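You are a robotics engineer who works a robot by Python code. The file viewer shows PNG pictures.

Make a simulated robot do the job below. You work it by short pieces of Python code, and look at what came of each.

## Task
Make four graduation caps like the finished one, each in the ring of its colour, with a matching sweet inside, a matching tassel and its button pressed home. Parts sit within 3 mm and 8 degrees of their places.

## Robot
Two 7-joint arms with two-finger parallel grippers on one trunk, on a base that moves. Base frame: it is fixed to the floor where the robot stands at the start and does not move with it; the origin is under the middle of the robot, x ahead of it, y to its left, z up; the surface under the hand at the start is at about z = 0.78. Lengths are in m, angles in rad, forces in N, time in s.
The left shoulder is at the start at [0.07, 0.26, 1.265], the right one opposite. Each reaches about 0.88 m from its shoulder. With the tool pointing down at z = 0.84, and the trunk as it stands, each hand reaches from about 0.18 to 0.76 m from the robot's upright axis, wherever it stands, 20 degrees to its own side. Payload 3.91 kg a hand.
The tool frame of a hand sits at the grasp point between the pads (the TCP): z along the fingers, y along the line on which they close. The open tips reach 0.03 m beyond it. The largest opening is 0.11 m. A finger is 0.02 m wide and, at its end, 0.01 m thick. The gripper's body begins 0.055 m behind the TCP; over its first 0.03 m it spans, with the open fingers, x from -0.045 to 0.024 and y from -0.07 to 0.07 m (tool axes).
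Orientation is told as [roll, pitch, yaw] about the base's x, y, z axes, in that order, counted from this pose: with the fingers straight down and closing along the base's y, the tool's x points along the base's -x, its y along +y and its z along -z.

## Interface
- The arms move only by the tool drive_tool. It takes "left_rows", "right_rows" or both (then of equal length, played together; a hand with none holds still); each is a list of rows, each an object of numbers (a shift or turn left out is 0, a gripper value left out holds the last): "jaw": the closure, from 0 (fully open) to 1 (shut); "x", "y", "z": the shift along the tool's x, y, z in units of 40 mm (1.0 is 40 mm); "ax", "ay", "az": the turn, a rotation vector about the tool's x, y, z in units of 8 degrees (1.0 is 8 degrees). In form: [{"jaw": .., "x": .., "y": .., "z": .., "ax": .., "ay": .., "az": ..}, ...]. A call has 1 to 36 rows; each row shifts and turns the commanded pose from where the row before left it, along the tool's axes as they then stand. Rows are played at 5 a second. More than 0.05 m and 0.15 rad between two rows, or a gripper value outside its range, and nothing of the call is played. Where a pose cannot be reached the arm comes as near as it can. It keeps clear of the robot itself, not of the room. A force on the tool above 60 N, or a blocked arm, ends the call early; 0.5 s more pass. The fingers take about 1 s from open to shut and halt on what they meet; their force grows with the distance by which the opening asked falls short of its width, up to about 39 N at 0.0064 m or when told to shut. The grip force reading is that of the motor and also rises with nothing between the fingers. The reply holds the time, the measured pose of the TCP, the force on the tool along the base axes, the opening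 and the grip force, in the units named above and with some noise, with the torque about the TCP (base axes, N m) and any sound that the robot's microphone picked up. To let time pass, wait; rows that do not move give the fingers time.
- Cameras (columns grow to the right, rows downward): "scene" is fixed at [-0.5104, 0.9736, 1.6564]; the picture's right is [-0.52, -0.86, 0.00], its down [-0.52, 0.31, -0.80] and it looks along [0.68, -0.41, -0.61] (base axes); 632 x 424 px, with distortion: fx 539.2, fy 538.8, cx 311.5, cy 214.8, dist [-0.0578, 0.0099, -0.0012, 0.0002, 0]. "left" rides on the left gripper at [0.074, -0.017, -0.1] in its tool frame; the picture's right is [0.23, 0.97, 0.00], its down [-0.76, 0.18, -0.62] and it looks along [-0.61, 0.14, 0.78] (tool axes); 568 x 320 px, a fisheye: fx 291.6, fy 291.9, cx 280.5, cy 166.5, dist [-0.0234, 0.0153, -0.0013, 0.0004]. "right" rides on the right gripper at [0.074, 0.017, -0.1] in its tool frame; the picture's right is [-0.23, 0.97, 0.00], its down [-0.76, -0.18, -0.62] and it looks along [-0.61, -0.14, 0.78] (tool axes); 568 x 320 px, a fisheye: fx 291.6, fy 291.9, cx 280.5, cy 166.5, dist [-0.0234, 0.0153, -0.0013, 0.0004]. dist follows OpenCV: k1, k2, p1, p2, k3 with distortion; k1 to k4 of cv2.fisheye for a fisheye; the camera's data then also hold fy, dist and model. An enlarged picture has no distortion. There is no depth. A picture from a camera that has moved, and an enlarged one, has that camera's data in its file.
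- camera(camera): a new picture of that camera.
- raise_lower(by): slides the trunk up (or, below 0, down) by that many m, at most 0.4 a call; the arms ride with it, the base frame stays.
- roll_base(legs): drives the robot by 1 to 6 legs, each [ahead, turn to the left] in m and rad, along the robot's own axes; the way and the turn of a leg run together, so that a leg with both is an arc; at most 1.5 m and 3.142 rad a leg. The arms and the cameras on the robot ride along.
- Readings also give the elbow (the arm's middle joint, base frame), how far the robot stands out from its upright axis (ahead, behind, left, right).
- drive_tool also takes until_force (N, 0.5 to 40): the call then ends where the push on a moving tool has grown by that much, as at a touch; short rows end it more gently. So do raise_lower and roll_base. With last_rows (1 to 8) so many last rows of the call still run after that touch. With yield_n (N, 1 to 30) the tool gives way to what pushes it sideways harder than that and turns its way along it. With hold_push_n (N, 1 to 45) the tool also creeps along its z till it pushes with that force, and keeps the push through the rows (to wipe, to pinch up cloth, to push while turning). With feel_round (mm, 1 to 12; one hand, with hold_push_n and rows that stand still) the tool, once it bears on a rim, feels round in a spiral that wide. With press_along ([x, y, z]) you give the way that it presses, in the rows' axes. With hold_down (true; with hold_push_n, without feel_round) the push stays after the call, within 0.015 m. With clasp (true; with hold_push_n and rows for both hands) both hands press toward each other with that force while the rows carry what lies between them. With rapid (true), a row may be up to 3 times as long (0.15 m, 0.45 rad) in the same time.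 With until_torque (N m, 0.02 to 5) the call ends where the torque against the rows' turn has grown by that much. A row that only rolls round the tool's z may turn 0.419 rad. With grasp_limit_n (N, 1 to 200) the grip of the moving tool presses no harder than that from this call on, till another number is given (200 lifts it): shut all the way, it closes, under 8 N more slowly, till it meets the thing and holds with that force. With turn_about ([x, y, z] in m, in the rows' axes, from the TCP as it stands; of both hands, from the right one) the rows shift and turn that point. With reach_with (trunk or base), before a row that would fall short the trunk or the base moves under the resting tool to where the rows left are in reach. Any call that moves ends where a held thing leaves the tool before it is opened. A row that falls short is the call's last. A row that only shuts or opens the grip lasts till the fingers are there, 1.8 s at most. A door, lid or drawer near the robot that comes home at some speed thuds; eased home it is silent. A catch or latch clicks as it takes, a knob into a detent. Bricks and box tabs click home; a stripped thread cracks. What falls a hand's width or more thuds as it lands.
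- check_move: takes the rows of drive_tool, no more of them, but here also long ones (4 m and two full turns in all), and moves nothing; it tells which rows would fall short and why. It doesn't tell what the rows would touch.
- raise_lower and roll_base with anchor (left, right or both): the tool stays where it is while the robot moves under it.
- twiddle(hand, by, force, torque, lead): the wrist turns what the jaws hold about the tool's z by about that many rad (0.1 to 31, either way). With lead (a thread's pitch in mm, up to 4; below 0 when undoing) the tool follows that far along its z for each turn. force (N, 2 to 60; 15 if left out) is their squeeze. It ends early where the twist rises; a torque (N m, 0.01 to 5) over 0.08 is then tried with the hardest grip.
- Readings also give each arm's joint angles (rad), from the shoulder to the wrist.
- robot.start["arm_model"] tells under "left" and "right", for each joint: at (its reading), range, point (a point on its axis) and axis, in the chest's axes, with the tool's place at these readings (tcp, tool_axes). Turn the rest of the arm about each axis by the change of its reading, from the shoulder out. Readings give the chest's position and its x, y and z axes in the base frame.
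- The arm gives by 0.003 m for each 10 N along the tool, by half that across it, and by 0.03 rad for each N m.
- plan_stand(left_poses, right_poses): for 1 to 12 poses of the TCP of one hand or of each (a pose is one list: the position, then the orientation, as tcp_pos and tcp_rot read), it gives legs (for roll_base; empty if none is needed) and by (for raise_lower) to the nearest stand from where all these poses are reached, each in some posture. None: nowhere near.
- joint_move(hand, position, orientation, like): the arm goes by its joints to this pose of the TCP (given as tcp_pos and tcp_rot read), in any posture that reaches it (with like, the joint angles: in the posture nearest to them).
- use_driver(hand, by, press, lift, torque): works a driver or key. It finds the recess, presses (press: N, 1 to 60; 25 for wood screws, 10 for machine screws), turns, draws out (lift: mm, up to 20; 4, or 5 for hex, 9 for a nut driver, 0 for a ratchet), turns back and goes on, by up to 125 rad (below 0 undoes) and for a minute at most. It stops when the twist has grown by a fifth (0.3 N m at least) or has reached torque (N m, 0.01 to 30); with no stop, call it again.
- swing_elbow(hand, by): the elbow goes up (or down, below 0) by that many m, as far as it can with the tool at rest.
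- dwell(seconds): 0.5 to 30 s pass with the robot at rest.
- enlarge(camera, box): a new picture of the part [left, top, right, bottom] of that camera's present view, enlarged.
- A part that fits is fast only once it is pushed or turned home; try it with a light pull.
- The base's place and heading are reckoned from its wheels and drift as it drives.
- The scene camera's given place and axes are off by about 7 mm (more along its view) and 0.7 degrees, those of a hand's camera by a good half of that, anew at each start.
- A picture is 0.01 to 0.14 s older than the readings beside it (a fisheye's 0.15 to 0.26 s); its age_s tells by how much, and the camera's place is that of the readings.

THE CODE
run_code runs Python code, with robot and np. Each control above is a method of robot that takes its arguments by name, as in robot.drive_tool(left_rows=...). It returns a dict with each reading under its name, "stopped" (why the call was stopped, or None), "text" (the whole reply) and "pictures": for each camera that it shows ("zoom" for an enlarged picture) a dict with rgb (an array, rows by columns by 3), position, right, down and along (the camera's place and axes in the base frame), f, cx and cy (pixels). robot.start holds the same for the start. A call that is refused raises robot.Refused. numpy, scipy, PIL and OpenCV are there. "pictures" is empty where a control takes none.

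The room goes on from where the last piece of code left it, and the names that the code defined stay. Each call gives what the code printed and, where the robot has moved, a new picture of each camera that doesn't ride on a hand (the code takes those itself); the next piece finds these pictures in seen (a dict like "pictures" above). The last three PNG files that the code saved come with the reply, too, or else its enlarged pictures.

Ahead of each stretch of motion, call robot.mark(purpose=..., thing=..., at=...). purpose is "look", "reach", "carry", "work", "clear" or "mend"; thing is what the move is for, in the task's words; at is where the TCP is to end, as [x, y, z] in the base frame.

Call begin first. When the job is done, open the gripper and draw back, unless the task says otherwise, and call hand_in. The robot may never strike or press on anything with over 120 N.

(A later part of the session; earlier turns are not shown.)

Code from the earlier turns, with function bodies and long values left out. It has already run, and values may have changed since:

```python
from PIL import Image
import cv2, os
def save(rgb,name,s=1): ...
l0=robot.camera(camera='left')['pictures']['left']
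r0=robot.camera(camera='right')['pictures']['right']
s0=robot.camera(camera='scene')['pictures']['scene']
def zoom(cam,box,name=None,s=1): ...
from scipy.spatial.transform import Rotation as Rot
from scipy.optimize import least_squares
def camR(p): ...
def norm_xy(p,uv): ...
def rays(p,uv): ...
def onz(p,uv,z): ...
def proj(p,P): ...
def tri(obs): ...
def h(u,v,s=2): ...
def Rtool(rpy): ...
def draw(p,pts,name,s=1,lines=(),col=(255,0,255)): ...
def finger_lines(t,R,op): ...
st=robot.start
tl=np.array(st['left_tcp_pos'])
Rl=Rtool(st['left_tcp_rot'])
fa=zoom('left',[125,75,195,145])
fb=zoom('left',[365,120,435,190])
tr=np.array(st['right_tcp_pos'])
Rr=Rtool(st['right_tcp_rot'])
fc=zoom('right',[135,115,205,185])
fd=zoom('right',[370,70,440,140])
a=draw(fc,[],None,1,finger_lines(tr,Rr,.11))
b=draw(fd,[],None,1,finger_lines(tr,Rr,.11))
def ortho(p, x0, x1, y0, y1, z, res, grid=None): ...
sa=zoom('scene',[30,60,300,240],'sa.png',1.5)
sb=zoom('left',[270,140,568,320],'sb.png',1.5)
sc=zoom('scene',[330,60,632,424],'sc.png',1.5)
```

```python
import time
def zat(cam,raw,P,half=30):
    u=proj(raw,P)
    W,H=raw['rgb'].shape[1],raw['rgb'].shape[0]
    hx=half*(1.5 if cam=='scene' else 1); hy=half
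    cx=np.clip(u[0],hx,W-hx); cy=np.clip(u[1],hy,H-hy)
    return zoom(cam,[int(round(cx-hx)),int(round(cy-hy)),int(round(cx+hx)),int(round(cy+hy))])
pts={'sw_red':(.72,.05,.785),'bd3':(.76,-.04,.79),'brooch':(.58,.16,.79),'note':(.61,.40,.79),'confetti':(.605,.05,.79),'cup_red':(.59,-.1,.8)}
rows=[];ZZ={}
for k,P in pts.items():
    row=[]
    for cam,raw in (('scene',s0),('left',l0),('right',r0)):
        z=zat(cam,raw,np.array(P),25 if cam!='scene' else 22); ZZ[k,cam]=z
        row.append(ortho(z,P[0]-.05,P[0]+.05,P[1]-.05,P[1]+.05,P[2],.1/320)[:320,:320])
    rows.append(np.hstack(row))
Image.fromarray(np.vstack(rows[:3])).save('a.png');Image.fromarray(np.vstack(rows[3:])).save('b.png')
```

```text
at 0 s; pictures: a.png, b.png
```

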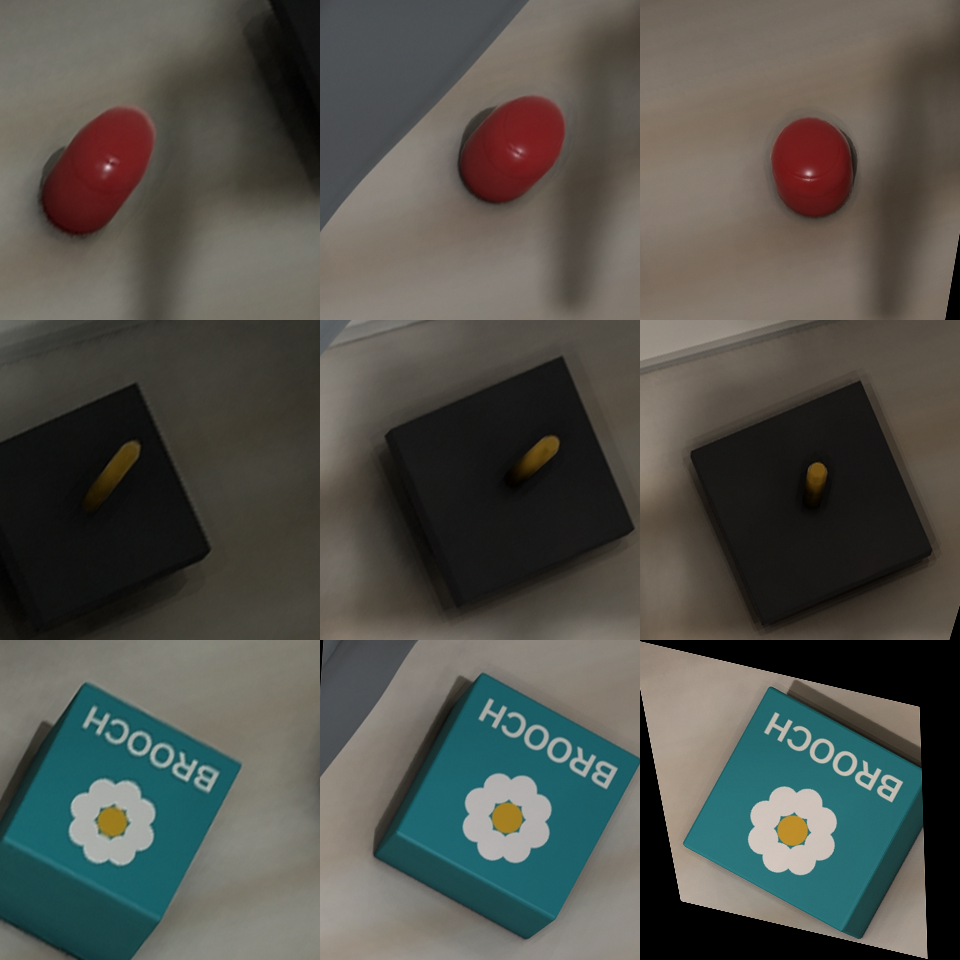

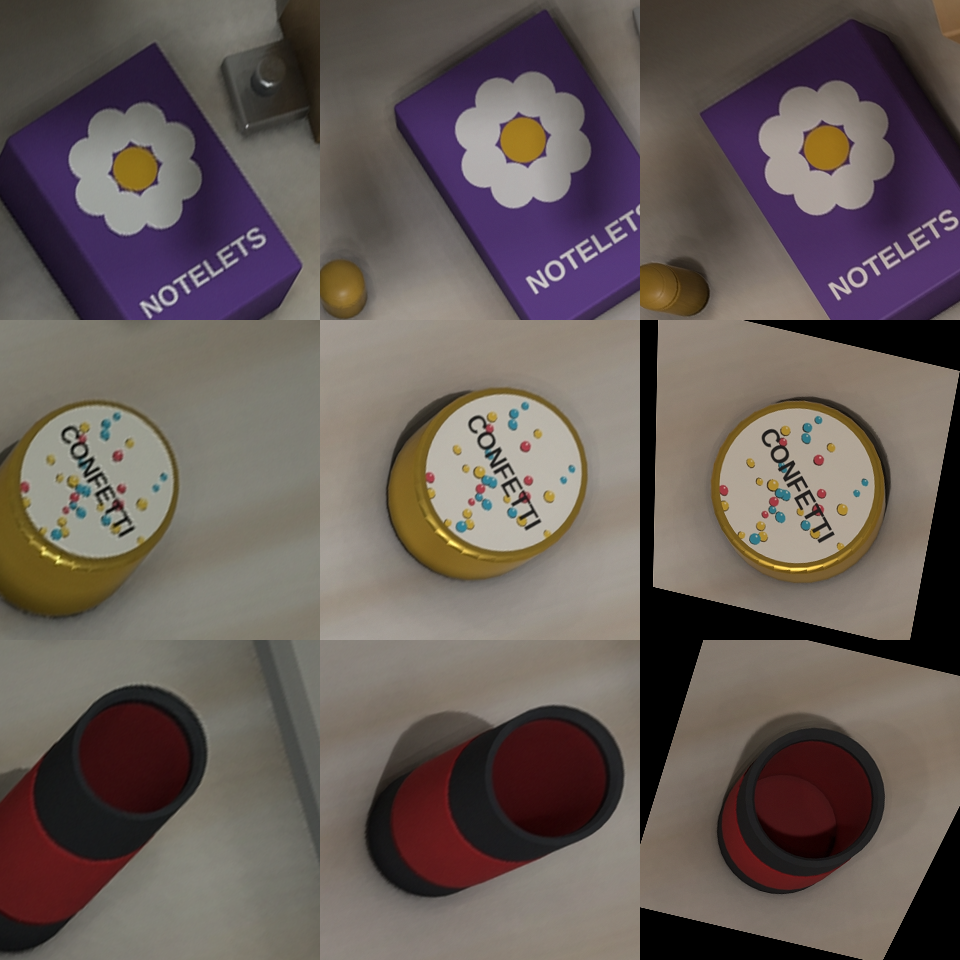

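```python
import pickle
VIEWS=[]
def snap(cam,boxes=None,tag=''):
    raw=robot.camera(camera=cam)['pictures'][cam]
    v=dict(cam=cam,raw=raw,tiles=[],tag=tag,id=len(VIEWS))
    if boxes is None:
        if cam=='scene': boxes=[[x,y,x+105,y+70] for x in range(120,480,95) for y in range(105,360,62)]
        else: boxes=[[x,y,x+100,y+100] for x in (0,78,156,234,312,390,468) for y in (0,75,150)]
    for b in boxes:
        v['tiles'].append(zoom(cam,b))
    VIEWS.append(v); return v
t0=time.time()
vs=snap('scene',tag='s0'); vl=snap('left',tag='l0'); vr=snap('right',tag='r0')
print(time.time()-t0,[t['f'] for t in vl['tiles']])
def mosaic(v,x0,x1,y0,y1,z,res,corr=False):
    xs=x1-res*np.arange(int(round((x1-x0)/res))); ys=y1-res*np.arange(int(round((y1-y0)/res)))
    X,Y=np.meshgrid(xs,ys,indexing='ij')
    P=np.c_[X.ravel(),Y.ravel(),np.full(X.size,z)]
    raw=cor(v) if corr else v['raw']
    c=((P-raw['position'])@np.linalg.inv(camR(raw)).T).astype(np.float32).reshape(X.shape+(3,))
    return sample(v,c)
def sample(v,c):
    out=np.zeros(c.shape[:2]+(3,),np.uint8); best=np.zeros(c.shape[:2],np.float32)
    ok=c[...,2]>1e-3; zc_=np.where(ok,c[...,2],1); x=c[...,0]/zc_; y=c[...,1]/zc_
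    for t in v['tiles']:
        H,W=t['rgb'].shape[:2]
        u=(t['cx']+t['f']*x).astype(np.float32); w=(t['cy']+t['f']*y).astype(np.float32)
        m=np.minimum(np.minimum(u,W-1-u),np.minimum(w,H-1-w)); m=np.where(ok&(m>1),np.minimum(m,60)+m*.01+ t.get('prio',0),0)
        sel=m>best
        if not sel.any(): continue
        r=np.where(sel.any(1))[0]; q=np.where(sel.any(0))[0]; sl=(slice(r[0],r[-1]+1),slice(q[0],q[-1]+1))
        im=cv2.remap(t['rgb'].astype(np.uint8),u[sl],w[sl],cv2.INTER_CUBIC)
        out[sl][sel[sl]]=im[sel[sl]]; best[sel]=m[sel]
    return out
t0=time.time()
ms=[mosaic(v,.05,.85,-.25,.9,.79,.0005) for v in (vs,vl,vr)]
print(time.time()-t0)
for i,m in enumerate(ms): save(m,'m%d.png'%i,.6)
```

```text
40.96842098236084 [303.2, 683.0, 696.9, 926.3, 1105.9, 1122.6, 1215.8, 1452.5, 1464.3, 1339.8, 1579.9, 1589.9, 1199.5, 1427.8, 1440.9, 890.4, 1069.4, 1085.0, 303.7, 645.9, 659.0]
4.7821807861328125
at 0 s; pictures: m0.png, m1.png, m2.png
```

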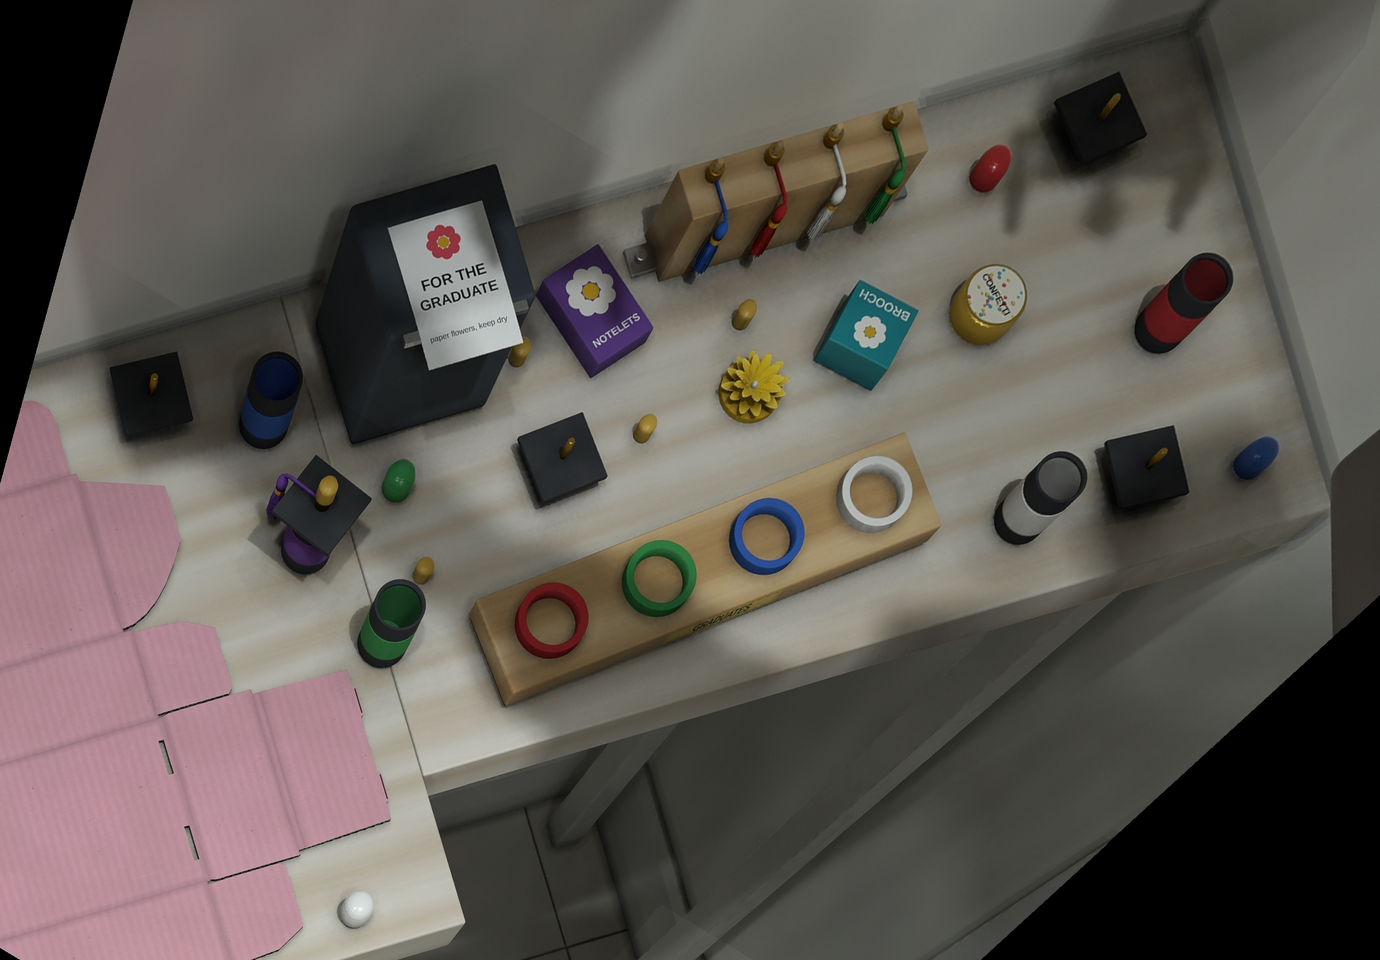

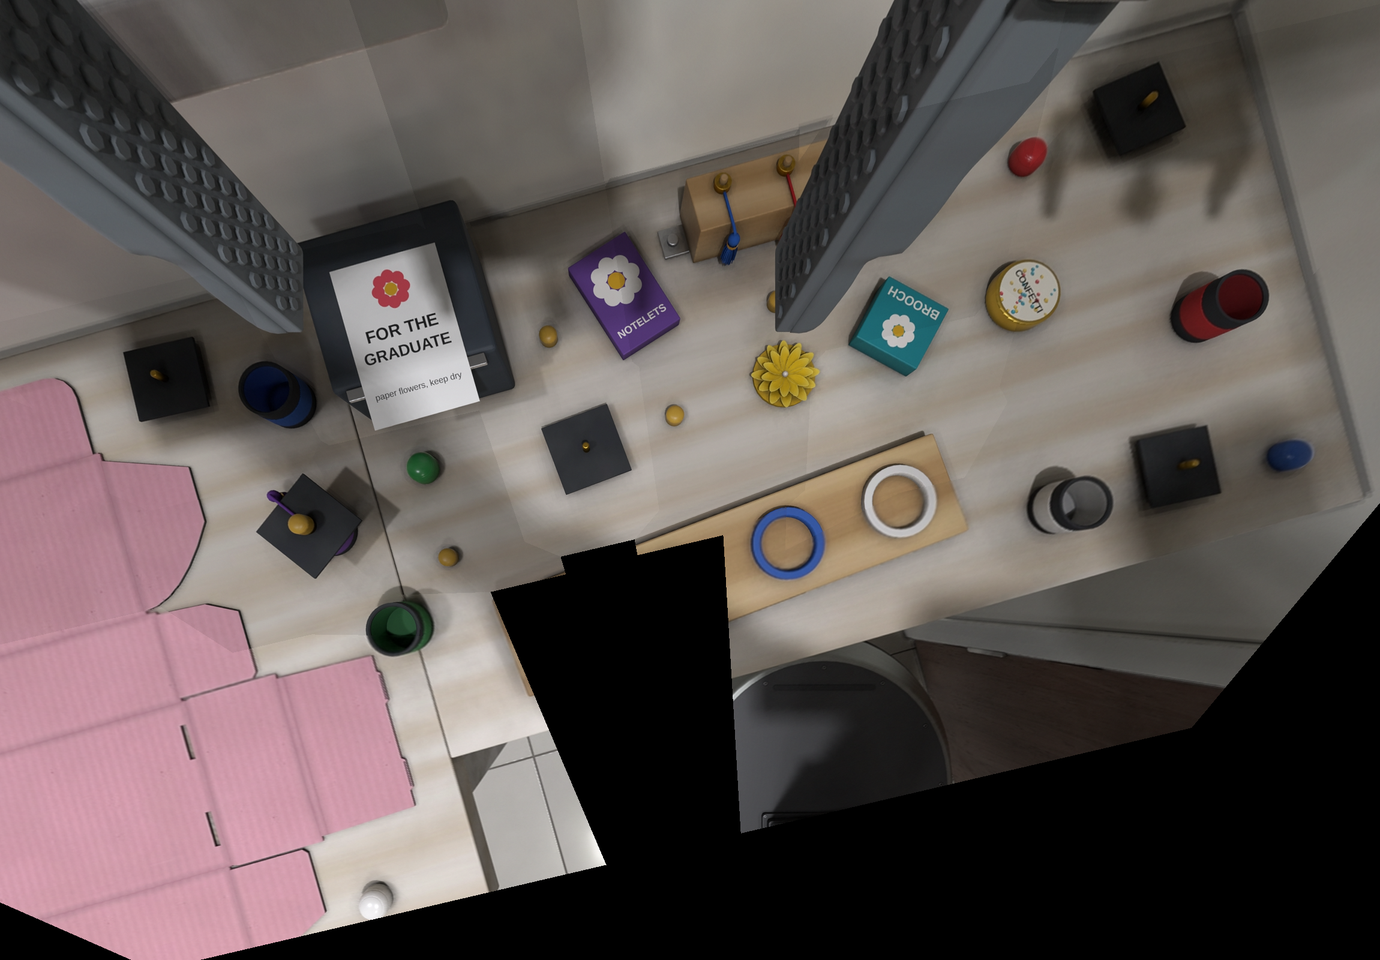

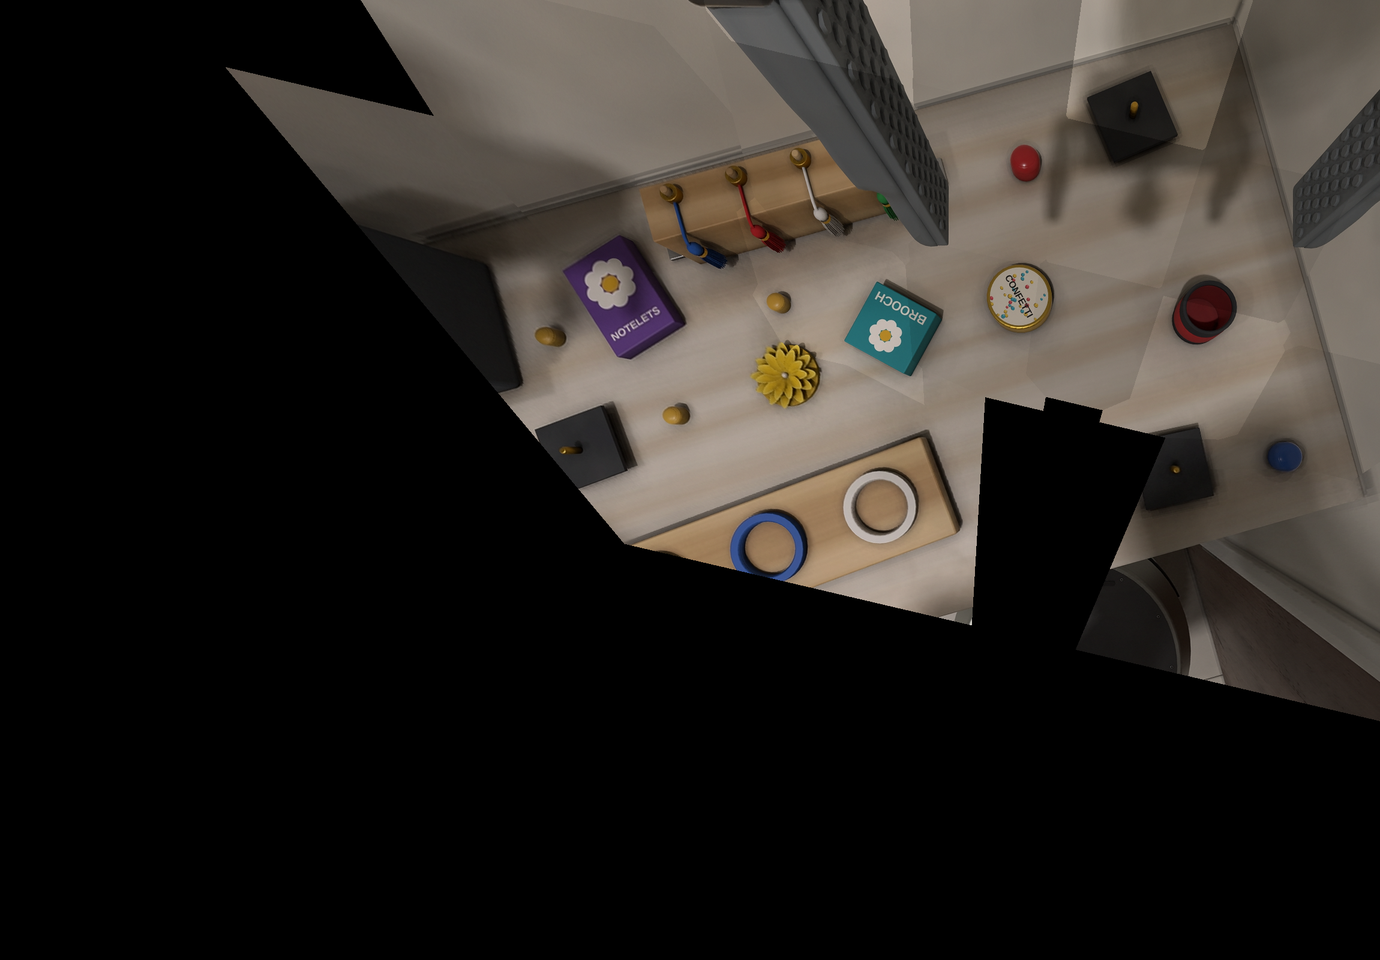

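```python
from scipy.sparse import lil_matrix
MOUNT={'scene':np.zeros(6),'left':np.zeros(6),'right':np.zeros(6)}
def corpose(raw,d,e=None):
    R=Rot.from_matrix(camR(raw)).as_matrix(); o=np.array(raw['position'],float)
    o=o+R@d[:3]; R=R@Rot.from_rotvec(d[3:]).as_matrix()
    if e is not None:
        o=o+e[:3]; R=Rot.from_rotvec(e[3:]).as_matrix()@R
    return o,R
def cor(v,p=None):
    p=dict(p if p is not None else v['raw'])
    o,R=corpose(v['raw'],MOUNT[v['cam']],v.get('e'))
    p.update(position=o,right=R[:,0],down=R[:,1],along=R[:,2]); return p
sift=cv2.SIFT_create(contrastThreshold=0.015)
def feats(v,box=(.05,.85,-.25,.9),res=.0004,z=.79):
    x0,x1,y0,y1=box
    m=mosaic(v,x0,x1,y0,y1,z,res,corr=True); g=cv2.cvtColor(m,cv2.COLOR_RGB2GRAY)
    mask=cv2.erode((g>0).astype(np.uint8),np.ones((15,15)))
    kp,de=sift.detectAndCompute(g,mask)
    uv=np.array([k.pt for k in kp])-.25; sz=np.array([k.size for k in kp]); an=np.array([k.angle for k in kp])
    P=np.c_[x1-uv[:,1]*res,y1-uv[:,0]*res,np.full(len(uv),z)]
    c=cor(v); d=(P-c['position'])@camR(c); d/=np.linalg.norm(d,axis=1,keepdims=True)
    keep=sz*res<.008
    de=np.sqrt(de/de.sum(1,keepdims=True))
    v['f']=dict(d=d[keep],de=de[keep],P=P[keep],sz=sz[keep]*res,an=an[keep])
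def match(a,b,gate=.04,epi=.02,ratio=.75):
    A,B=a['f'],b['f']; ca,cb=cor(a),cor(b)
    bf=cv2.BFMatcher(); mm=bf.knnMatch(A['de'],B['de'],k=2); out=[]
    for m,n in mm:
        i,j=m.queryIdx,m.trainIdx
        if m.distance>ratio*n.distance or m.distance>.45: continue
        if abs((A['an'][i]-B['an'][j]+180)%360-180)>15: continue
        da=camR(ca)@A['d'][i]; db=camR(cb)@B['d'][j]
        Ma=np.eye(3)-np.outer(da,da);Mb=np.eye(3)-np.outer(db,db)
        X=np.linalg.solve(Ma+Mb+np.diag([0,0,1e-4]),Ma@ca['position']+Mb@cb['position']+np.array([0,0,.79e-4]))
        e=np.linalg.norm(Ma@(X-ca['position']))*2
        if e<epi and .775-gate<X[2]<.80+gate: out.append((i,j,X,e))
    return out
for v in (vs,vl,vr): feats(v); print(len(v['f']['d']))
MM={}
for a,b in ((vs,vl),(vs,vr),(vl,vr)):
    MM[a['id'],b['id']]=match(a,b,.06,.03); print(len(MM[a['id'],b['id']]))
    X=np.array([m[2] for m in MM[a['id'],b['id']]]); print(np.percentile(X,[5,50,95],axis=0))
```

```text
4592
3581
2713
414
[[0.2226 0.0493 0.7658]
 [0.5857 0.3814 0.7903]
 [0.6264 0.8062 0.8397]]
111
[[0.5811 0.0481 0.7777]
 [0.6046 0.1417 0.7811]
 [0.627  0.3975 0.7827]]
125
[[0.5731 0.0403 0.795 ]
 [0.5933 0.1344 0.7994]
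 [0.6148 0.3813 0.8013]]
at 0 s; pictures: none, as the robot has not moved
```

```python
MANUAL=[]  # list of [(view id, dir in cam)], 
def tracks(ids=None):
    par={}
    def fnd(x):
        while par.setdefault(x,x)!=x: par[x]=par[par[x]]; x=par[x]
        return x
    for (a,b),ms_ in MM.items():
        if ids is not None and (a not in ids or b not in ids): continue
        for m in ms_: par[fnd((a,m[0]))]=fnd((b,m[1]))
    G={}
    for x in list(par): G.setdefault(fnd(x),[]).append(x)
    T=[]
    for g in G.values():
        if len(set(a for a,_ in g))==len(g): T.append([(a,VIEWS[a]['f']['d'][i]) for a,i in g])
    return T
PRI={'scene':np.r_[.007,.007,.012,[.012]*3],'left':np.r_[[.003]*3,[.006]*3],'right':np.r_[[.003]*3,[.006]*3]}
def BA(T,sig=.0005,ve=(.0003,.0006),extra=None,verbose=True,free=('scene','left','right'),maxn=4000,iters=12):
    if len(T)>maxn:
        rs=np.random.RandomState(0); sc=np.array([len(t) for t in T])+rs.rand(len(T))*3; T=[T[i] for i in np.argsort(-sc)[:maxn]]
    ids=sorted(set(a for t in T for a,_ in t)); ix={a:i for i,a in enumerate(ids)}
    vi=np.array([ix[a] for t in T for a,_ in t]); D=np.array([d for t in T for _,d in t]); ti=np.array([k for k,t in enumerate(T) for _ in t])
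    cams=['scene','left','right']; nv=len(ids); nT=len(T)
    x=np.r_[np.concatenate([MOUNT[c] for c in cams]),np.concatenate([VIEWS[a].get('e',np.zeros(6)) for a in ids])]
    ps=np.r_[np.concatenate([PRI[c] if c in free else np.full(6,1e-7) for c in cams]),np.concatenate([np.r_[[ve[0]]*3,[ve[1]]*3] if VIEWS[a]['cam']!='scene' else np.full(6,1e-6) for a in ids])]
    x0=np.zeros_like(x)
    for k,c in enumerate(cams):
        if c not in free: x0[6*k:6*k+6]=MOUNT[c]
    ci=[cams.index(VIEWS[a]['cam']) for a in ids]
    def poses(x):
        o=[corpose(VIEWS[a]['raw'],x[6*ci[i]:6*ci[i]+6],x[18+6*i:24+6*i]) for i,a in enumerate(ids)]
        return np.array([q[0] for q in o]),np.array([q[1] for q in o])
    w=np.ones(len(vi)); dist=np.full(len(vi),.4)
    for it in range(iters):
        O,R=poses(x); d=np.einsum('nij,nj->ni',R[vi],D); o=O[vi]
        M=(np.eye(3)-d[:,:,None]*d[:,None,:])
        for _ in range(2):
            W=(w/(dist*sig)**2)
            A=np.zeros((nT,3,3));b=np.zeros((nT,3)); np.add.at(A,ti,M*W[:,None,None]); np.add.at(b,ti,np.einsum('nij,nj->ni',M,o)*W[:,None])
            A[:,2,2]+=1/.05**2; b[:,2]+=.79/.05**2
            X=np.linalg.solve(A,b[...,None])[...,0]
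            dd=X[ti]-o; dist=np.maximum(np.linalg.norm(dd,axis=1),.05); r=np.einsum('nij,nj->ni',M,dd); ea=np.linalg.norm(r,axis=1)/dist
            s=max(sig,np.median(ea)*1.5) ; w=1/(1+(ea/(2*s))**2)**2+1e-6
        W=(w/(dist*sig)**2)
        A=np.zeros((nT,3,3)); np.add.at(A,ti,M*W[:,None,None]); A[:,2,2]+=1/.05**2
        # jacobian of r wrt world-frame (do, dtheta): r ~ M(X-o) ; dr=-M do + [dd]x dth
        Sk=np.zeros((len(vi),3,3)); q=d*dist[:,None]
        Sk[:,0,1]=-q[:,2];Sk[:,0,2]=q[:,1];Sk[:,1,0]=q[:,2];Sk[:,1,2]=-q[:,0];Sk[:,2,0]=-q[:,1];Sk[:,2,1]=q[:,0]
        J=np.concatenate([-M,Sk],2)
        U=np.zeros((nv,6,6)); np.add.at(U,vi,np.einsum('nki,nkj->nij',J,J)*W[:,None,None])
        g=np.zeros((nv,6)); np.add.at(g,vi,np.einsum('nki,nk->ni',J,r)*W[:,None])
        gp=np.zeros((nT,3)); np.add.at(gp,ti,r*W[:,None]); gp[:,2]+=(X[:,2]-.79)/.05**2
        E=np.zeros((nT,nv,6,3)); E[ti,vi]=np.einsum('nki,nkj->nij',J,M)*W[:,None,None]
        E=E.reshape(nT,nv*6,3); Ai=np.linalg.inv(A); EA=E@Ai
        H=-(EA.transpose(1,0,2).reshape(nv*6,-1)@E.transpose(1,0,2).reshape(nv*6,-1).T)
        for i in range(nv): H[6*i:6*i+6,6*i:6*i+6]+=U[i]
        gg=g.ravel()-np.einsum('nij,nj->i',EA,gp)
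        B=np.zeros((nv*6,len(x)))
        for i in range(nv):
            k=ci[i]; B[6*i:6*i+3,6*k:6*k+3]=R[i]; B[6*i+3:6*i+6,6*k+3:6*k+6]=R[i]; B[6*i:6*i+6,18+6*i:24+6*i]=np.eye(6)
        H2=B.T@H@B+np.diag(1/ps**2); g2=B.T@gg+(x-x0)/ps**2
        if extra is not None:
            r0_=extra(x[:18]); Je=np.array([(extra(x[:18]+1e-6*np.eye(18)[k])-r0_)/1e-6 for k in range(18)]).T
            H2[:18,:18]+=Je.T@Je; g2[:18]+=Je.T@r0_
        x=x-np.linalg.solve(H2,g2)
    sd=np.sqrt(np.diag(np.linalg.inv(H2)))
    for k,c in enumerate(cams):
        MOUNT[c]=x[6*k:6*k+6].copy()
        if verbose: print(c,(MOUNT[c]*1e3).round(2),'+-',(sd[6*k:6*k+6]*1e3).round(2))
    for i,a in enumerate(ids): VIEWS[a]['e']=x[18+6*i:24+6*i].copy()
    if verbose: print('tracks',nT,'median ang err mrad',np.median(ea)*1e3,'inl',np.mean(ea<3*s))
    return X,T,ea,ti,vi,ids
out=BA(tracks())
X=out[0]
for nm,c in (('pink',(.3,.8)),('note',(.61,.39)),('brooch',(.58,.15)),('conf',(.6,.04)),('card',(.57,.55))):
    m=np.linalg.norm(X[:,:2]-c,axis=1)<(.05 if nm!='pink' else .2); print(nm,m.sum(),np.median(X[m],0))
```

```text
scene [ -0.77   2.76 -19.28   0.48  11.24   1.27] +- [4.39 4.6  7.4  3.32 3.24 4.23]
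left [ 3.35 -3.8   7.76 11.43 -3.33 -4.15] +- [2.27 2.14 2.04 3.93 3.22 3.45]
right [ -4.24  -2.15   4.33  -3.24  -6.51 -10.06] +- [2.43 2.39 2.04 4.58 3.75 3.57]
tracks 462 median ang err mrad 0.03403620907022321 inl 0.991106719367589
pink 37 [0.2392 0.7947 0.7692]
note 73 [0.5832 0.3679 0.7778]
brooch 59 [0.5864 0.1514 0.7842]
conf 125 [0.6022 0.0422 0.7818]
card 93 [0.5399 0.5388 0.8433]
at 0 s; pictures: none, as the robot has not moved
```

```python
def nominal_mount(cam):
    s=-1 if cam=='left' else 1
    return np.array([.074,.017*s,-.1])
# given mount rotation from start (tool ~ identity rpy)
for cam,v in (('left',vl),('right',vr)):
    Rt=Rtool(st[cam+'_tcp_rot']); print(cam,(Rt.T@camR(v['raw'])).T, Rt.T@(v['raw']['position']-np.array(st[cam+'_tcp_pos'])))
    am=st['arm_model'][cam]; Ca=np.array(st['chest axes']).T; Rt=Ca@np.array(am['tool_axes']).T; tt=np.array(st['chest position'])+Ca@np.array(am['tcp'])
    print('model',(Rt.T@camR(v['raw'])).T, Rt.T@(v['raw']['position']-tt))
def padtiles(cam,boxes):
    v=dict(cam=cam,raw=robot.camera(camera=cam)['pictures'][cam],tiles=[zoom(cam,b) for b in boxes]); return v
pl=padtiles('left',[[125,80,195,150],[95,130,165,200],[365,125,435,195],[385,175,455,245]])
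pr=padtiles('right',[[135,120,205,190],[105,170,175,240],[370,75,440,145],[400,125,470,195]])
def planeview(v,o,ex,ey,w,h,res,pose=None):
    # image with origin o at top-left, ex to the right, ey down
    a=np.arange(int(round(w/res)))*res; b=np.arange(int(round(h/res)))*res
    P=np.array(o)+a[None,:,None]*np.array(ex)+b[:,None,None]*np.array(ey)
    c=pose if pose is not None else cor(v)
    return sample(v,((P-c['position'])@camR(c)).astype(np.float32))
ims=[]
for cam,v,t,R in (('left',pl,tl,Rl),('right',pr,tr,Rr)):
    for sg in (1,-1):
        ims.append(planeview(v,t+R@np.array([-.016,sg*.055,.036]),R[:,0],-R[:,2],.032,.08,.0001,pose=v['raw']))
save(np.hstack(ims),'pads.png')
```

```text
left [[ 0.2274  0.9738 -0.001 ]
 [-0.7617  0.1773 -0.6231]
 [-0.6066  0.1425  0.7821]] [ 0.0743 -0.0193 -0.0995]
model [[ 0.2268  0.9739 -0.0009]
 [-0.7619  0.1769 -0.623 ]
 [-0.6066  0.1421  0.7822]] [ 0.0753 -0.0187 -0.1006]
right [[-0.2285  0.9736 -0.0001]
 [-0.7618 -0.1788 -0.6225]
 [-0.6061 -0.1422  0.7825]] [ 0.0724  0.0186 -0.1022]
model [[-0.2285  0.9736 -0.0003]
 [-0.7612 -0.1788 -0.6233]
 [-0.6069 -0.1422  0.7819]] [ 0.0741  0.0177 -0.1018]
at 0 s; pictures: pads.png
```

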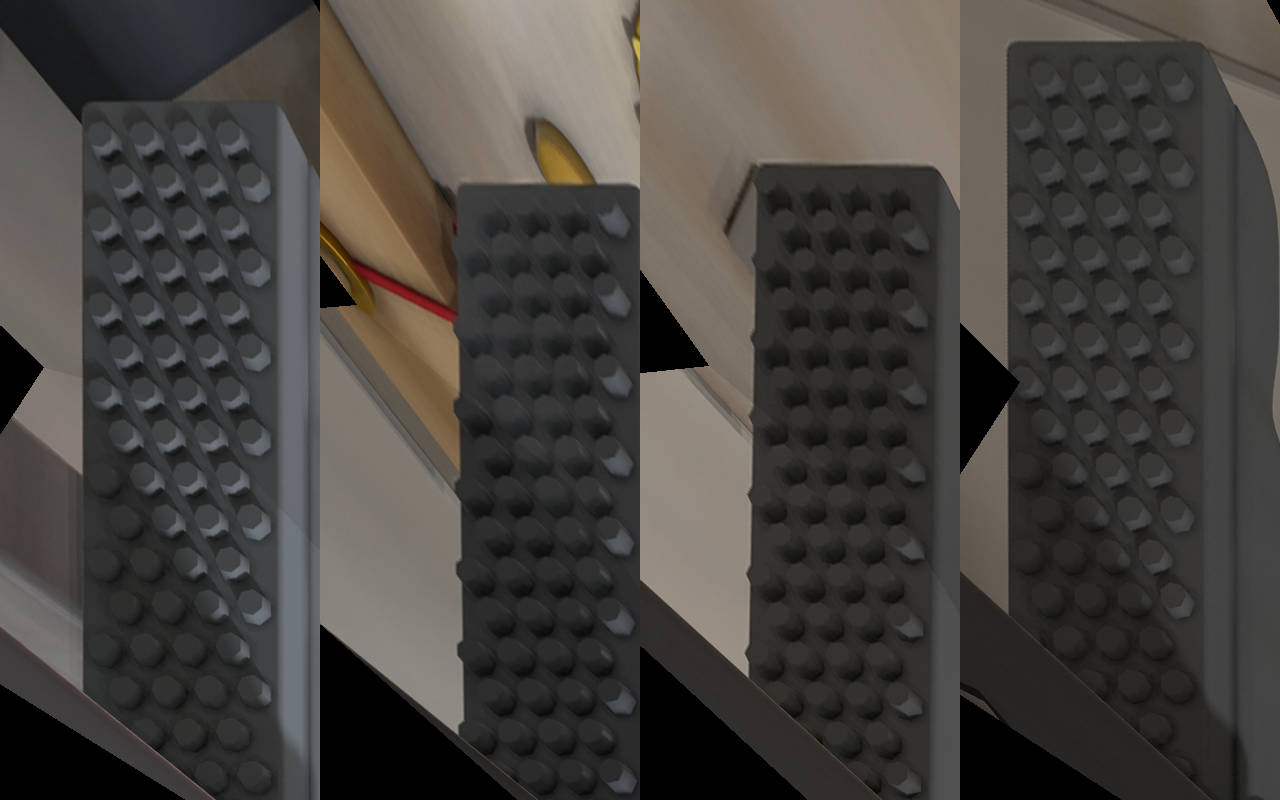

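```python
def enh(im,s=25):
    g=cv2.cvtColor(im,cv2.COLOR_RGB2GRAY).astype(np.float32)
    g=cv2.GaussianBlur(g,(0,0),1.0)
    m=cv2.GaussianBlur(g,(0,0),s); d=g-m; sd=np.sqrt(cv2.GaussianBlur(d*d,(0,0),s))+.5
    return np.clip(128+d/sd*60,0,255).astype(np.uint8)
save(np.hstack([enh(i) for i in ims]),'pads.png')
```

```text
at 0 s; pictures: pads.png
```

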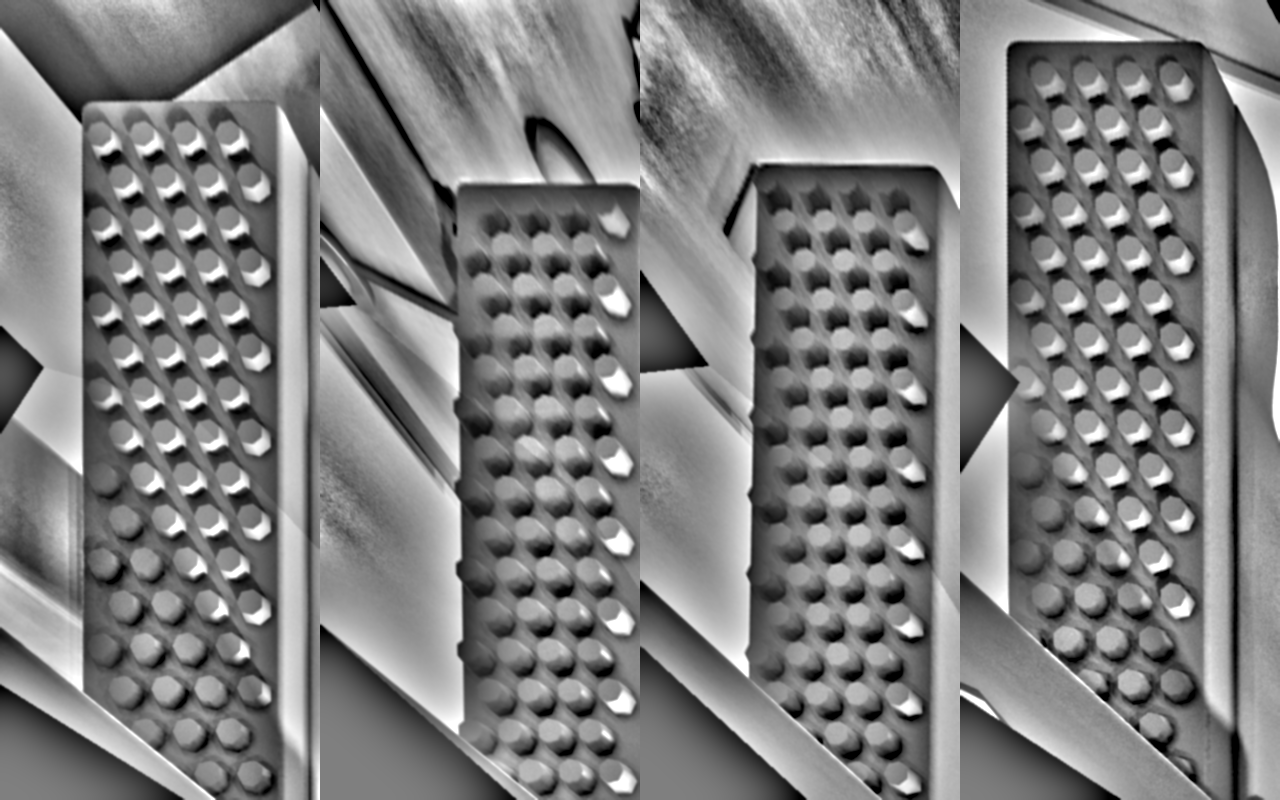

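```python
from scipy.optimize import minimize
from scipy.ndimage import map_coordinates as mc
def gridxy(sg,i,j):  # in pitch units, x centred
    return (i+.5*(j%2)-1.75) if sg>0 else (i+.5*(1-j%2)-1.75)
picks=[{(0,0):(101,134),(3,0):(229,134),(0,10):(103,562),(3,14):(231,733),(3,1):(250,177)},
{(1,1):(503,246),(3,2):(603,287),(1,13):(514,733),(3,13):(594,733),(1,14):(535,774)},
{(0,1):(786,221),(3,1):(905,221),(1,13):(820,694),(3,13):(898,694),(1,2):(806,260)},
{(0,0):(1043,73),(3,0):(1172,74),(0,12):(1047,597),(3,14):(1175,685),(1,13):(1068,641)}]
STUD=[];vis=[]
th=np.arange(24)*np.pi/12
for k in range(4):
    sg=(1,-1,1,-1)[k]; g=cv2.GaussianBlur(cv2.cvtColor(ims[k],cv2.COLOR_RGB2GRAY).astype(np.float32),(0,0),1.2)
    e=enh(ims[k]).astype(np.float32); gm=np.sqrt(np.hypot(cv2.Sobel(e,cv2.CV_32F,1,0),cv2.Sobel(e,cv2.CV_32F,0,1)))
    G=np.array([(gridxy(sg,i,j),j) for i,j in picks[k]]); U=np.array(list(picks[k].values()),float)-[320*k,0]
    Af=np.linalg.lstsq(np.c_[G,np.ones(len(G))],U,rcond=None)[0]
    allg=np.array([(gridxy(sg,i,j),j) for j in range(1,13) for i in range(1,4)])
    cg=np.array([[-2,0],[2,0],[2,13],[-2,13]],np.float32); cu=(np.c_[cg,np.ones(4)]@Af)
    def pts_(q,gg=allg):
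        Hm=cv2.getPerspectiveTransform(cg,(cu+q[:8].reshape(4,2)).astype(np.float32)); return cv2.perspectiveTransform(gg.reshape(-1,1,2).astype(float),Hm).reshape(-1,2)
    def sc(q):
        p=pts_(q); r=11.5+q[8]
        f=lambda r: mc(gm,[(p[:,1,None]+r*np.sin(th)).ravel(),(p[:,0,None]+r*np.cos(th)).ravel()],order=1).mean()
        return -(f(r)-.5*f(r-4)-.5*f(r-7))
    o=minimize(sc,np.zeros(9),method='Powell',options=dict(xtol=.02,ftol=1e-5)); print(o.x.round(1),o.fun)
    gg=np.array([[-1.75,0],[1.75,0],[-1.75,6],[1.75,6],[-1.75,12],[1.75,12]]); p=pts_(o.x,gg); STUD.append((gg,p))
    im=cv2.cvtColor(enh(ims[k]),cv2.COLOR_GRAY2RGB)
    for q in pts_(o.x): cv2.circle(im,(int(q[0]*16),int(q[1]*16)),int((11.5+o.x[8])*16),(255,0,255),1,cv2.LINE_AA,4)
    vis.append(im)
save(np.hstack(vis),'pads.png')
```

```text
[-2.2 -0.3 -1.2 -1.6 -2.4 -3.2 -4.1 -1.9  0.7] -9.929638
[ 1.3 -1.8  2.7 -2.7 -4.2 -3.4 -5.  -3.2  0.4] -7.6743283
[-2.6 -0.5 -0.6  1.1 -1.6 -1.  -4.8 -1.8 -0.1] -8.1641245
[-1.5  0.2 -0.2 -0.3 -2.8 -3.3 -3.4 -2.3  1. ] -10.036653
at 0 s; pictures: pads.png
```

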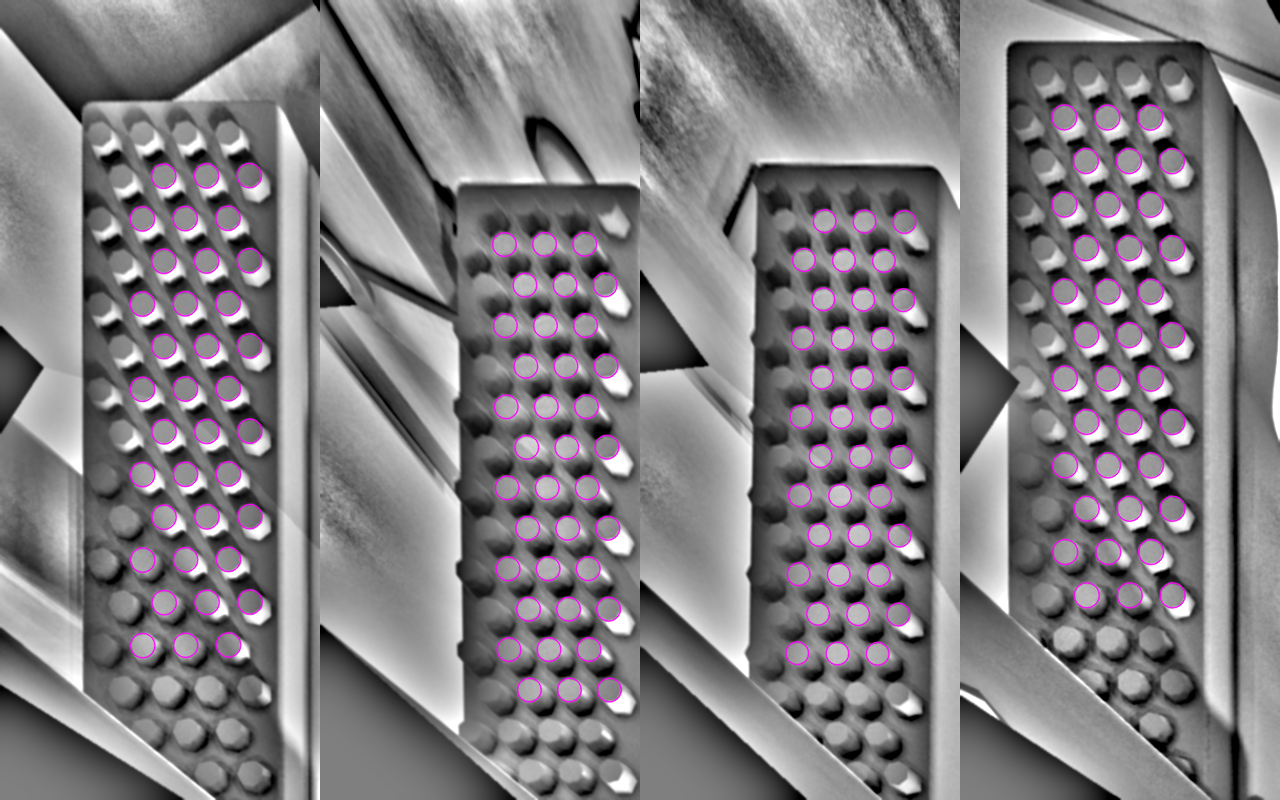

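```python
POS={'left':(pl,tl,Rl),'right':(pr,tr,Rr)}
def panel_dir(k,px):
    cam=('left','left','right','right')[k]; sg=(1,-1,1,-1)[k]; v,t,R=POS[cam]; px=np.atleast_2d(px)
    P=t+(np.c_[-.016+px[:,0]*1e-4,np.full(len(px),sg*.055),.036-px[:,1]*1e-4])@R.T
    d=(P-v['raw']['position'])@camR(v['raw']); return d/np.linalg.norm(d,axis=1,keepdims=True)
SD=[panel_dir(k,STUD[k][1]) for k in range(4)]
TIP=[panel_dir(k,[p]) for k,p in enumerate([(180,101.5),(230,183.5),(210,165.5),(150,42)])]
FAR=[panel_dir(k,[p]) for k,p in enumerate([(83,140),(137.5,205),(115,205),(48,85)])]
R0={c:Rtool(st[c+'_tcp_rot']).T@camR(POS[c][0]['raw']) for c in POS}
def padres(q,ys):
    px,pz,z0,hh,hw=q[12:17]; r=[]
    for k in range(4):
        c=k//2; cam=('left','right')[c]; sg=(1,-1,1,-1)[k]
        o=q[6*c:6*c+3]; R=R0[cam]@Rot.from_rotvec(q[6*c+3:6*c+6]).as_matrix()
        gg=STUD[k][0]; P=np.c_[gg[:,0]*px,np.full(6,sg*ys),z0-gg[:,1]*pz]
        d=SD[k]@R.T; r.append((np.cross(d,P-o)).ravel()/3e-5)
        d=(TIP[k]@R.T)[0]; X=o+d*((sg*(ys+hh)-o[1])/d[1]); r.append([(X[2]-.03)/2e-4])
        d=(FAR[k]@R.T)[0]; X=o+d*((sg*(ys+hh)-o[1])/d[1]); r.append([(X[0]+hw)/2e-4])
    return np.concatenate(r)
for ys in (.0542,.055,.056):
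    q0=np.r_[.074,-.017,-.1,0,0,0,.074,.017,-.1,0,0,0,.0043,.0043,.026,.0007,.01]
    o=least_squares(padres,q0,args=(ys,),x_scale=1e-3); 
    sd=np.sqrt(np.diag(np.linalg.inv(o.jac.T@o.jac)))
    print(ys,o.cost,(o.x*1e3).round(2)); 
    if ys==.055: QP=o.x.copy(); print('sd',(sd*1e3).round(2))
```

```text
0.0542 11.762832175711806 [ 70.13 -16.85 -92.72   5.12  -4.21   1.8   72.21  17.13 -98.84  -5.6   -3.96  -2.8    4.13   4.13  25.79   0.69   9.44]
0.055 12.112637127602117 [  71.17  -17.1   -94.53    5.12   -4.21    1.8    73.28   17.38 -100.74   -5.6    -3.96   -2.8     4.19    4.2    25.73    0.7     9.58]
sd [0.06 0.09 0.31 0.57 0.63 0.17 0.06 0.09 0.31 0.57 0.61 0.17 0.   0.   0.3  0.11 0.21]
0.056 12.557100837075915 [  72.46  -17.41  -96.8     5.12   -4.21    1.8    74.61   17.7  -103.12   -5.6    -3.96   -2.8     4.27    4.27   25.66    0.72    9.75]
at 0 s; pictures: none, as the robot has not moved
```

```python
CT={} # true camera pose in tool frame
for c,cam in enumerate(('left','right')):
    CT[cam]=(QP[6*c:6*c+3].copy(),R0[cam]@Rot.from_rotvec(QP[6*c+3:6*c+6]).as_matrix())
GM={'left':(np.array([.0745,-.018,-.1]),R0['left']),'right':(np.array([.0737,.0175,-.101]),R0['right'])}
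def mount_from_pads(cam):
    go,gR=GM[cam]; o,R=CT[cam]
    return np.r_[gR.T@(o-go),Rot.from_matrix(gR.T@R).as_rotvec()]
MP={c:mount_from_pads(c) for c in CT}; print(MP)
def extra(x): return np.r_[(x[6:12]-MP['left'])/np.r_[[.001]*3,[.001]*3],(x[12:18]-MP['right'])/np.r_[[.001]*3,[.001]*3]]
out=BA(tracks(),sig=.0002,extra=extra)
X=out[0]
for nm,c in (('pink',(.3,.8)),('note',(.61,.39)),('brooch',(.58,.15)),('conf',(.6,.04)),('card',(.57,.55))):
    m=np.linalg.norm(X[:,:2]-c,axis=1)<(.05 if nm!='pink' else .2); print(nm,m.sum(),np.median(X[m],0))
print(vl['e']*1e3,vr['e']*1e3)
pk=X[(X[:,1]>.62)&(X[:,0]<.55)]; print(pk[np.argsort(pk[:,0])][::3])
```

```text
{'left': array([ 0.0001, -0.0007,  0.0064,  0.0051, -0.0042,  0.0018]), 'right': array([-0.    ,  0.0002,  0.0005, -0.0056, -0.004 , -0.0028])}
scene [-1.34 -0.72 -6.51  3.31 10.25 10.1 ] +- [1.47 1.97 3.85 1.22 0.95 1.13]
left [ 1.68 -0.81  6.89  5.31 -3.8   1.36] +- [0.87 0.74 0.73 0.9  0.85 0.78]
right [-1.69 -0.68  1.82 -5.63 -4.5  -3.16] +- [0.84 0.76 0.74 0.92 0.86 0.78]
tracks 462 median ang err mrad 0.031491818806808736 inl 0.9782608695652174
pink 45 [0.2425 0.7939 0.7777]
note 73 [0.5846 0.368  0.7863]
brooch 59 [0.5873 0.1537 0.7914]
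conf 125 [0.6026 0.0455 0.7885]
card 106 [0.5417 0.538  0.8516]
[ 0.0186  0.1653 -0.0974 -0.0294  0.1174  0.1814] [-0.0178 -0.1687 -0.1603 -0.2972  0.0003 -0.0245]
[[0.075  0.6984 0.7777]
 [0.1012 0.8088 0.7777]
 [0.105  0.7939 0.7778]
 [0.1071 0.7867 0.7778]
 [0.1177 0.7494 0.7776]
 [0.1239 0.727  0.7777]
 [0.1828 0.6401 0.7777]
 [0.2383 0.8533 0.7777]
 [0.2402 0.8465 0.7778]
 [0.2446 0.8313 0.7778]
 [0.2469 0.8236 0.7777]
 [0.2567 0.7497 0.7783]
 [0.2699 0.7626 0.7779]
 [0.2806 0.7643 0.7777]
 [0.3426 0.8294 0.7782]
 [0.3731 0.7912 0.778 ]]
at 0 s; pictures: none, as the robot has not moved
```

```python
ZT=.7765
def cz(v,z): return cor(v,z)
cs=cor(vs); cl=cor(vl); cr=cor(vr)
A_=cz(vs,sa);B_=cz(vl,sb);C_=cz(vs,sc)
h15=lambda u,v:h(u,v,1.5)
print('shelf FR top',tri([(A_,h15(916,145)),(B_,h15(69,143))]))
print('shelf FR bottom',tri([(A_,h15(916,166)),(B_,h15(69,118))]))
for z in (1.0,1.03,1.06,1.1):
    print(z,'FL top',onz(A_,h15(249,450),z),'RL top',onz(A_,h15(42,303),z),'FR',onz(A_,h15(916,145),z))
print('table corner',onz(cr,h(500,428),ZT),onz(cl,h(82,340),ZT),onz(C_,h15(494,104),ZT))
print('wall pts',onz(cl,h(1120,305),ZT),onz(cl,h(600,318),ZT),onz(cr,h(165,20),ZT))
print('tbl near corner',onz(C_,h15(458,463),ZT),onz(C_,h15(387,415),ZT),onz(C_,h15(678,178),ZT))
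print('legs',onz(C_,h15(575,462),0),onz(C_,h15(478,404),0),'wall base',onz(C_,h15(500,392),0),onz(C_,h15(700,478),0))
```

```text
Traceback (most recent call last):
  File "code19", line 5, in <module>
    A_=cz(vs,sa);B_=cz(vl,sb);C_=cz(vs,sc)
                                 ~~^^^^^^^
  File "code19", line 3, in cz
    def cz(v,z): return cor(v,z)
                        ~~~^^^^^
  File "code12", line 11, in cor
    p=dict(p if p is not None else v['raw'])
TypeError: 'function' object is not iterable
at 0 s; pictures: none, as the robot has not moved
```

```python
scz=zoom('scene',[330,60,632,424])
A_=cz(vs,sa);B_=cz(vl,sb);C_=cz(vs,scz)
h15=lambda u,v:h(u,v,1.5)
print('shelf FR top',tri([(A_,h15(916,145)),(B_,h15(69,143))]))
print('shelf FR bottom',tri([(A_,h15(916,166)),(B_,h15(69,118))]))
for z in (1.0,1.03,1.06,1.1):
    print(z,'FL top',onz(A_,h15(249,450),z),'RL top',onz(A_,h15(42,303),z),'FR',onz(A_,h15(916,145),z))
print('table corner',onz(cr,h(500,428),ZT),onz(cl,h(82,340),ZT),onz(C_,h15(494,104),ZT))
print('wall pts',onz(cl,h(1120,305),ZT),onz(cl,h(600,318),ZT),onz(cr,h(165,20),ZT))
print('tbl near corner',onz(C_,h15(458,463),ZT),onz(C_,h15(387,415),ZT),onz(C_,h15(678,178),ZT))
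print('legs',onz(C_,h15(575,462),0),onz(C_,h15(478,404),0),'wall base',onz(C_,h15(500,392),0),onz(C_,h15(700,478),0))
m=mosaic(vs,.05,.85,-.25,.9,ZT,.001,corr=True)
def grid(im,x1,y1,res,g):
    im=im.copy()
    for gx in np.arange(np.floor(x1/g)*g,x1-im.shape[0]*res,-g):
        r=int(round((x1-gx)/res)); cv2.line(im,(0,r),(im.shape[1],r),(0,255,255),1); cv2.putText(im,'%.3f'%gx,(2,r-2),0,.4,(255,255,0),1)
    for gy in np.arange(np.floor(y1/g)*g,y1-im.shape[1]*res,-g):
        c=int(round((y1-gy)/res)); cv2.line(im,(c,0),(c,im.shape[0]),(0,255,255),1); cv2.putText(im,'%.3f'%gy,(c+2,12),0,.4,(255,255,0),1)
    return im
save(grid(m,.85,.9,.001,.1),'a.png')
save(grid(mosaic(vl,.05,.85,-.25,.9,ZT,.001,corr=True),.85,.9,.001,.1),'b.png')
```

```text
shelf FR top (array([0.4663, 0.4215, 1.1356]), array([0.0011, 0.0011]))
shelf FR bottom (array([0.467 , 0.4221, 1.1214]), array([0.0002, 0.0002]))
1.0 FL top [0.5603 0.8603 1.    ] RL top [0.8288 0.9372 1.    ] FR [0.7221 0.2773 1.    ]
1.03 FL top [0.5116 0.8656 1.03  ] RL top [0.7678 0.939  1.03  ] FR [0.666 0.309 1.03 ]
1.06 FL top [0.4628 0.8709 1.06  ] RL top [0.7069 0.9408 1.06  ] FR [0.6099 0.3408 1.06  ]
1.1 FL top [0.3978 0.878  1.1   ] RL top [0.6257 0.9432 1.1   ] FR [0.5351 0.3832 1.1   ]
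table corner [ 0.8505 -0.1387  0.7765] [ 0.853  -0.1417  0.7765] [ 0.8445 -0.1362  0.7765]
wall pts [0.4767 1.2146 0.7765] [0.6741 0.5005 0.7765] [ 0.4353 -0.2565  0.7765]
tbl near corner [0.087  0.4984 0.7765] [0.204  0.5303 0.7765] [ 0.4259 -0.2428  0.7765]
legs [ 0.4706 -0.1574  0.    ] [ 0.7444 -0.0767  0.    ] wall base [ 0.7488 -0.1499  0.    ] [ 0.2807 -0.3705  0.    ]
at 0 s; pictures: a.png, b.png
```

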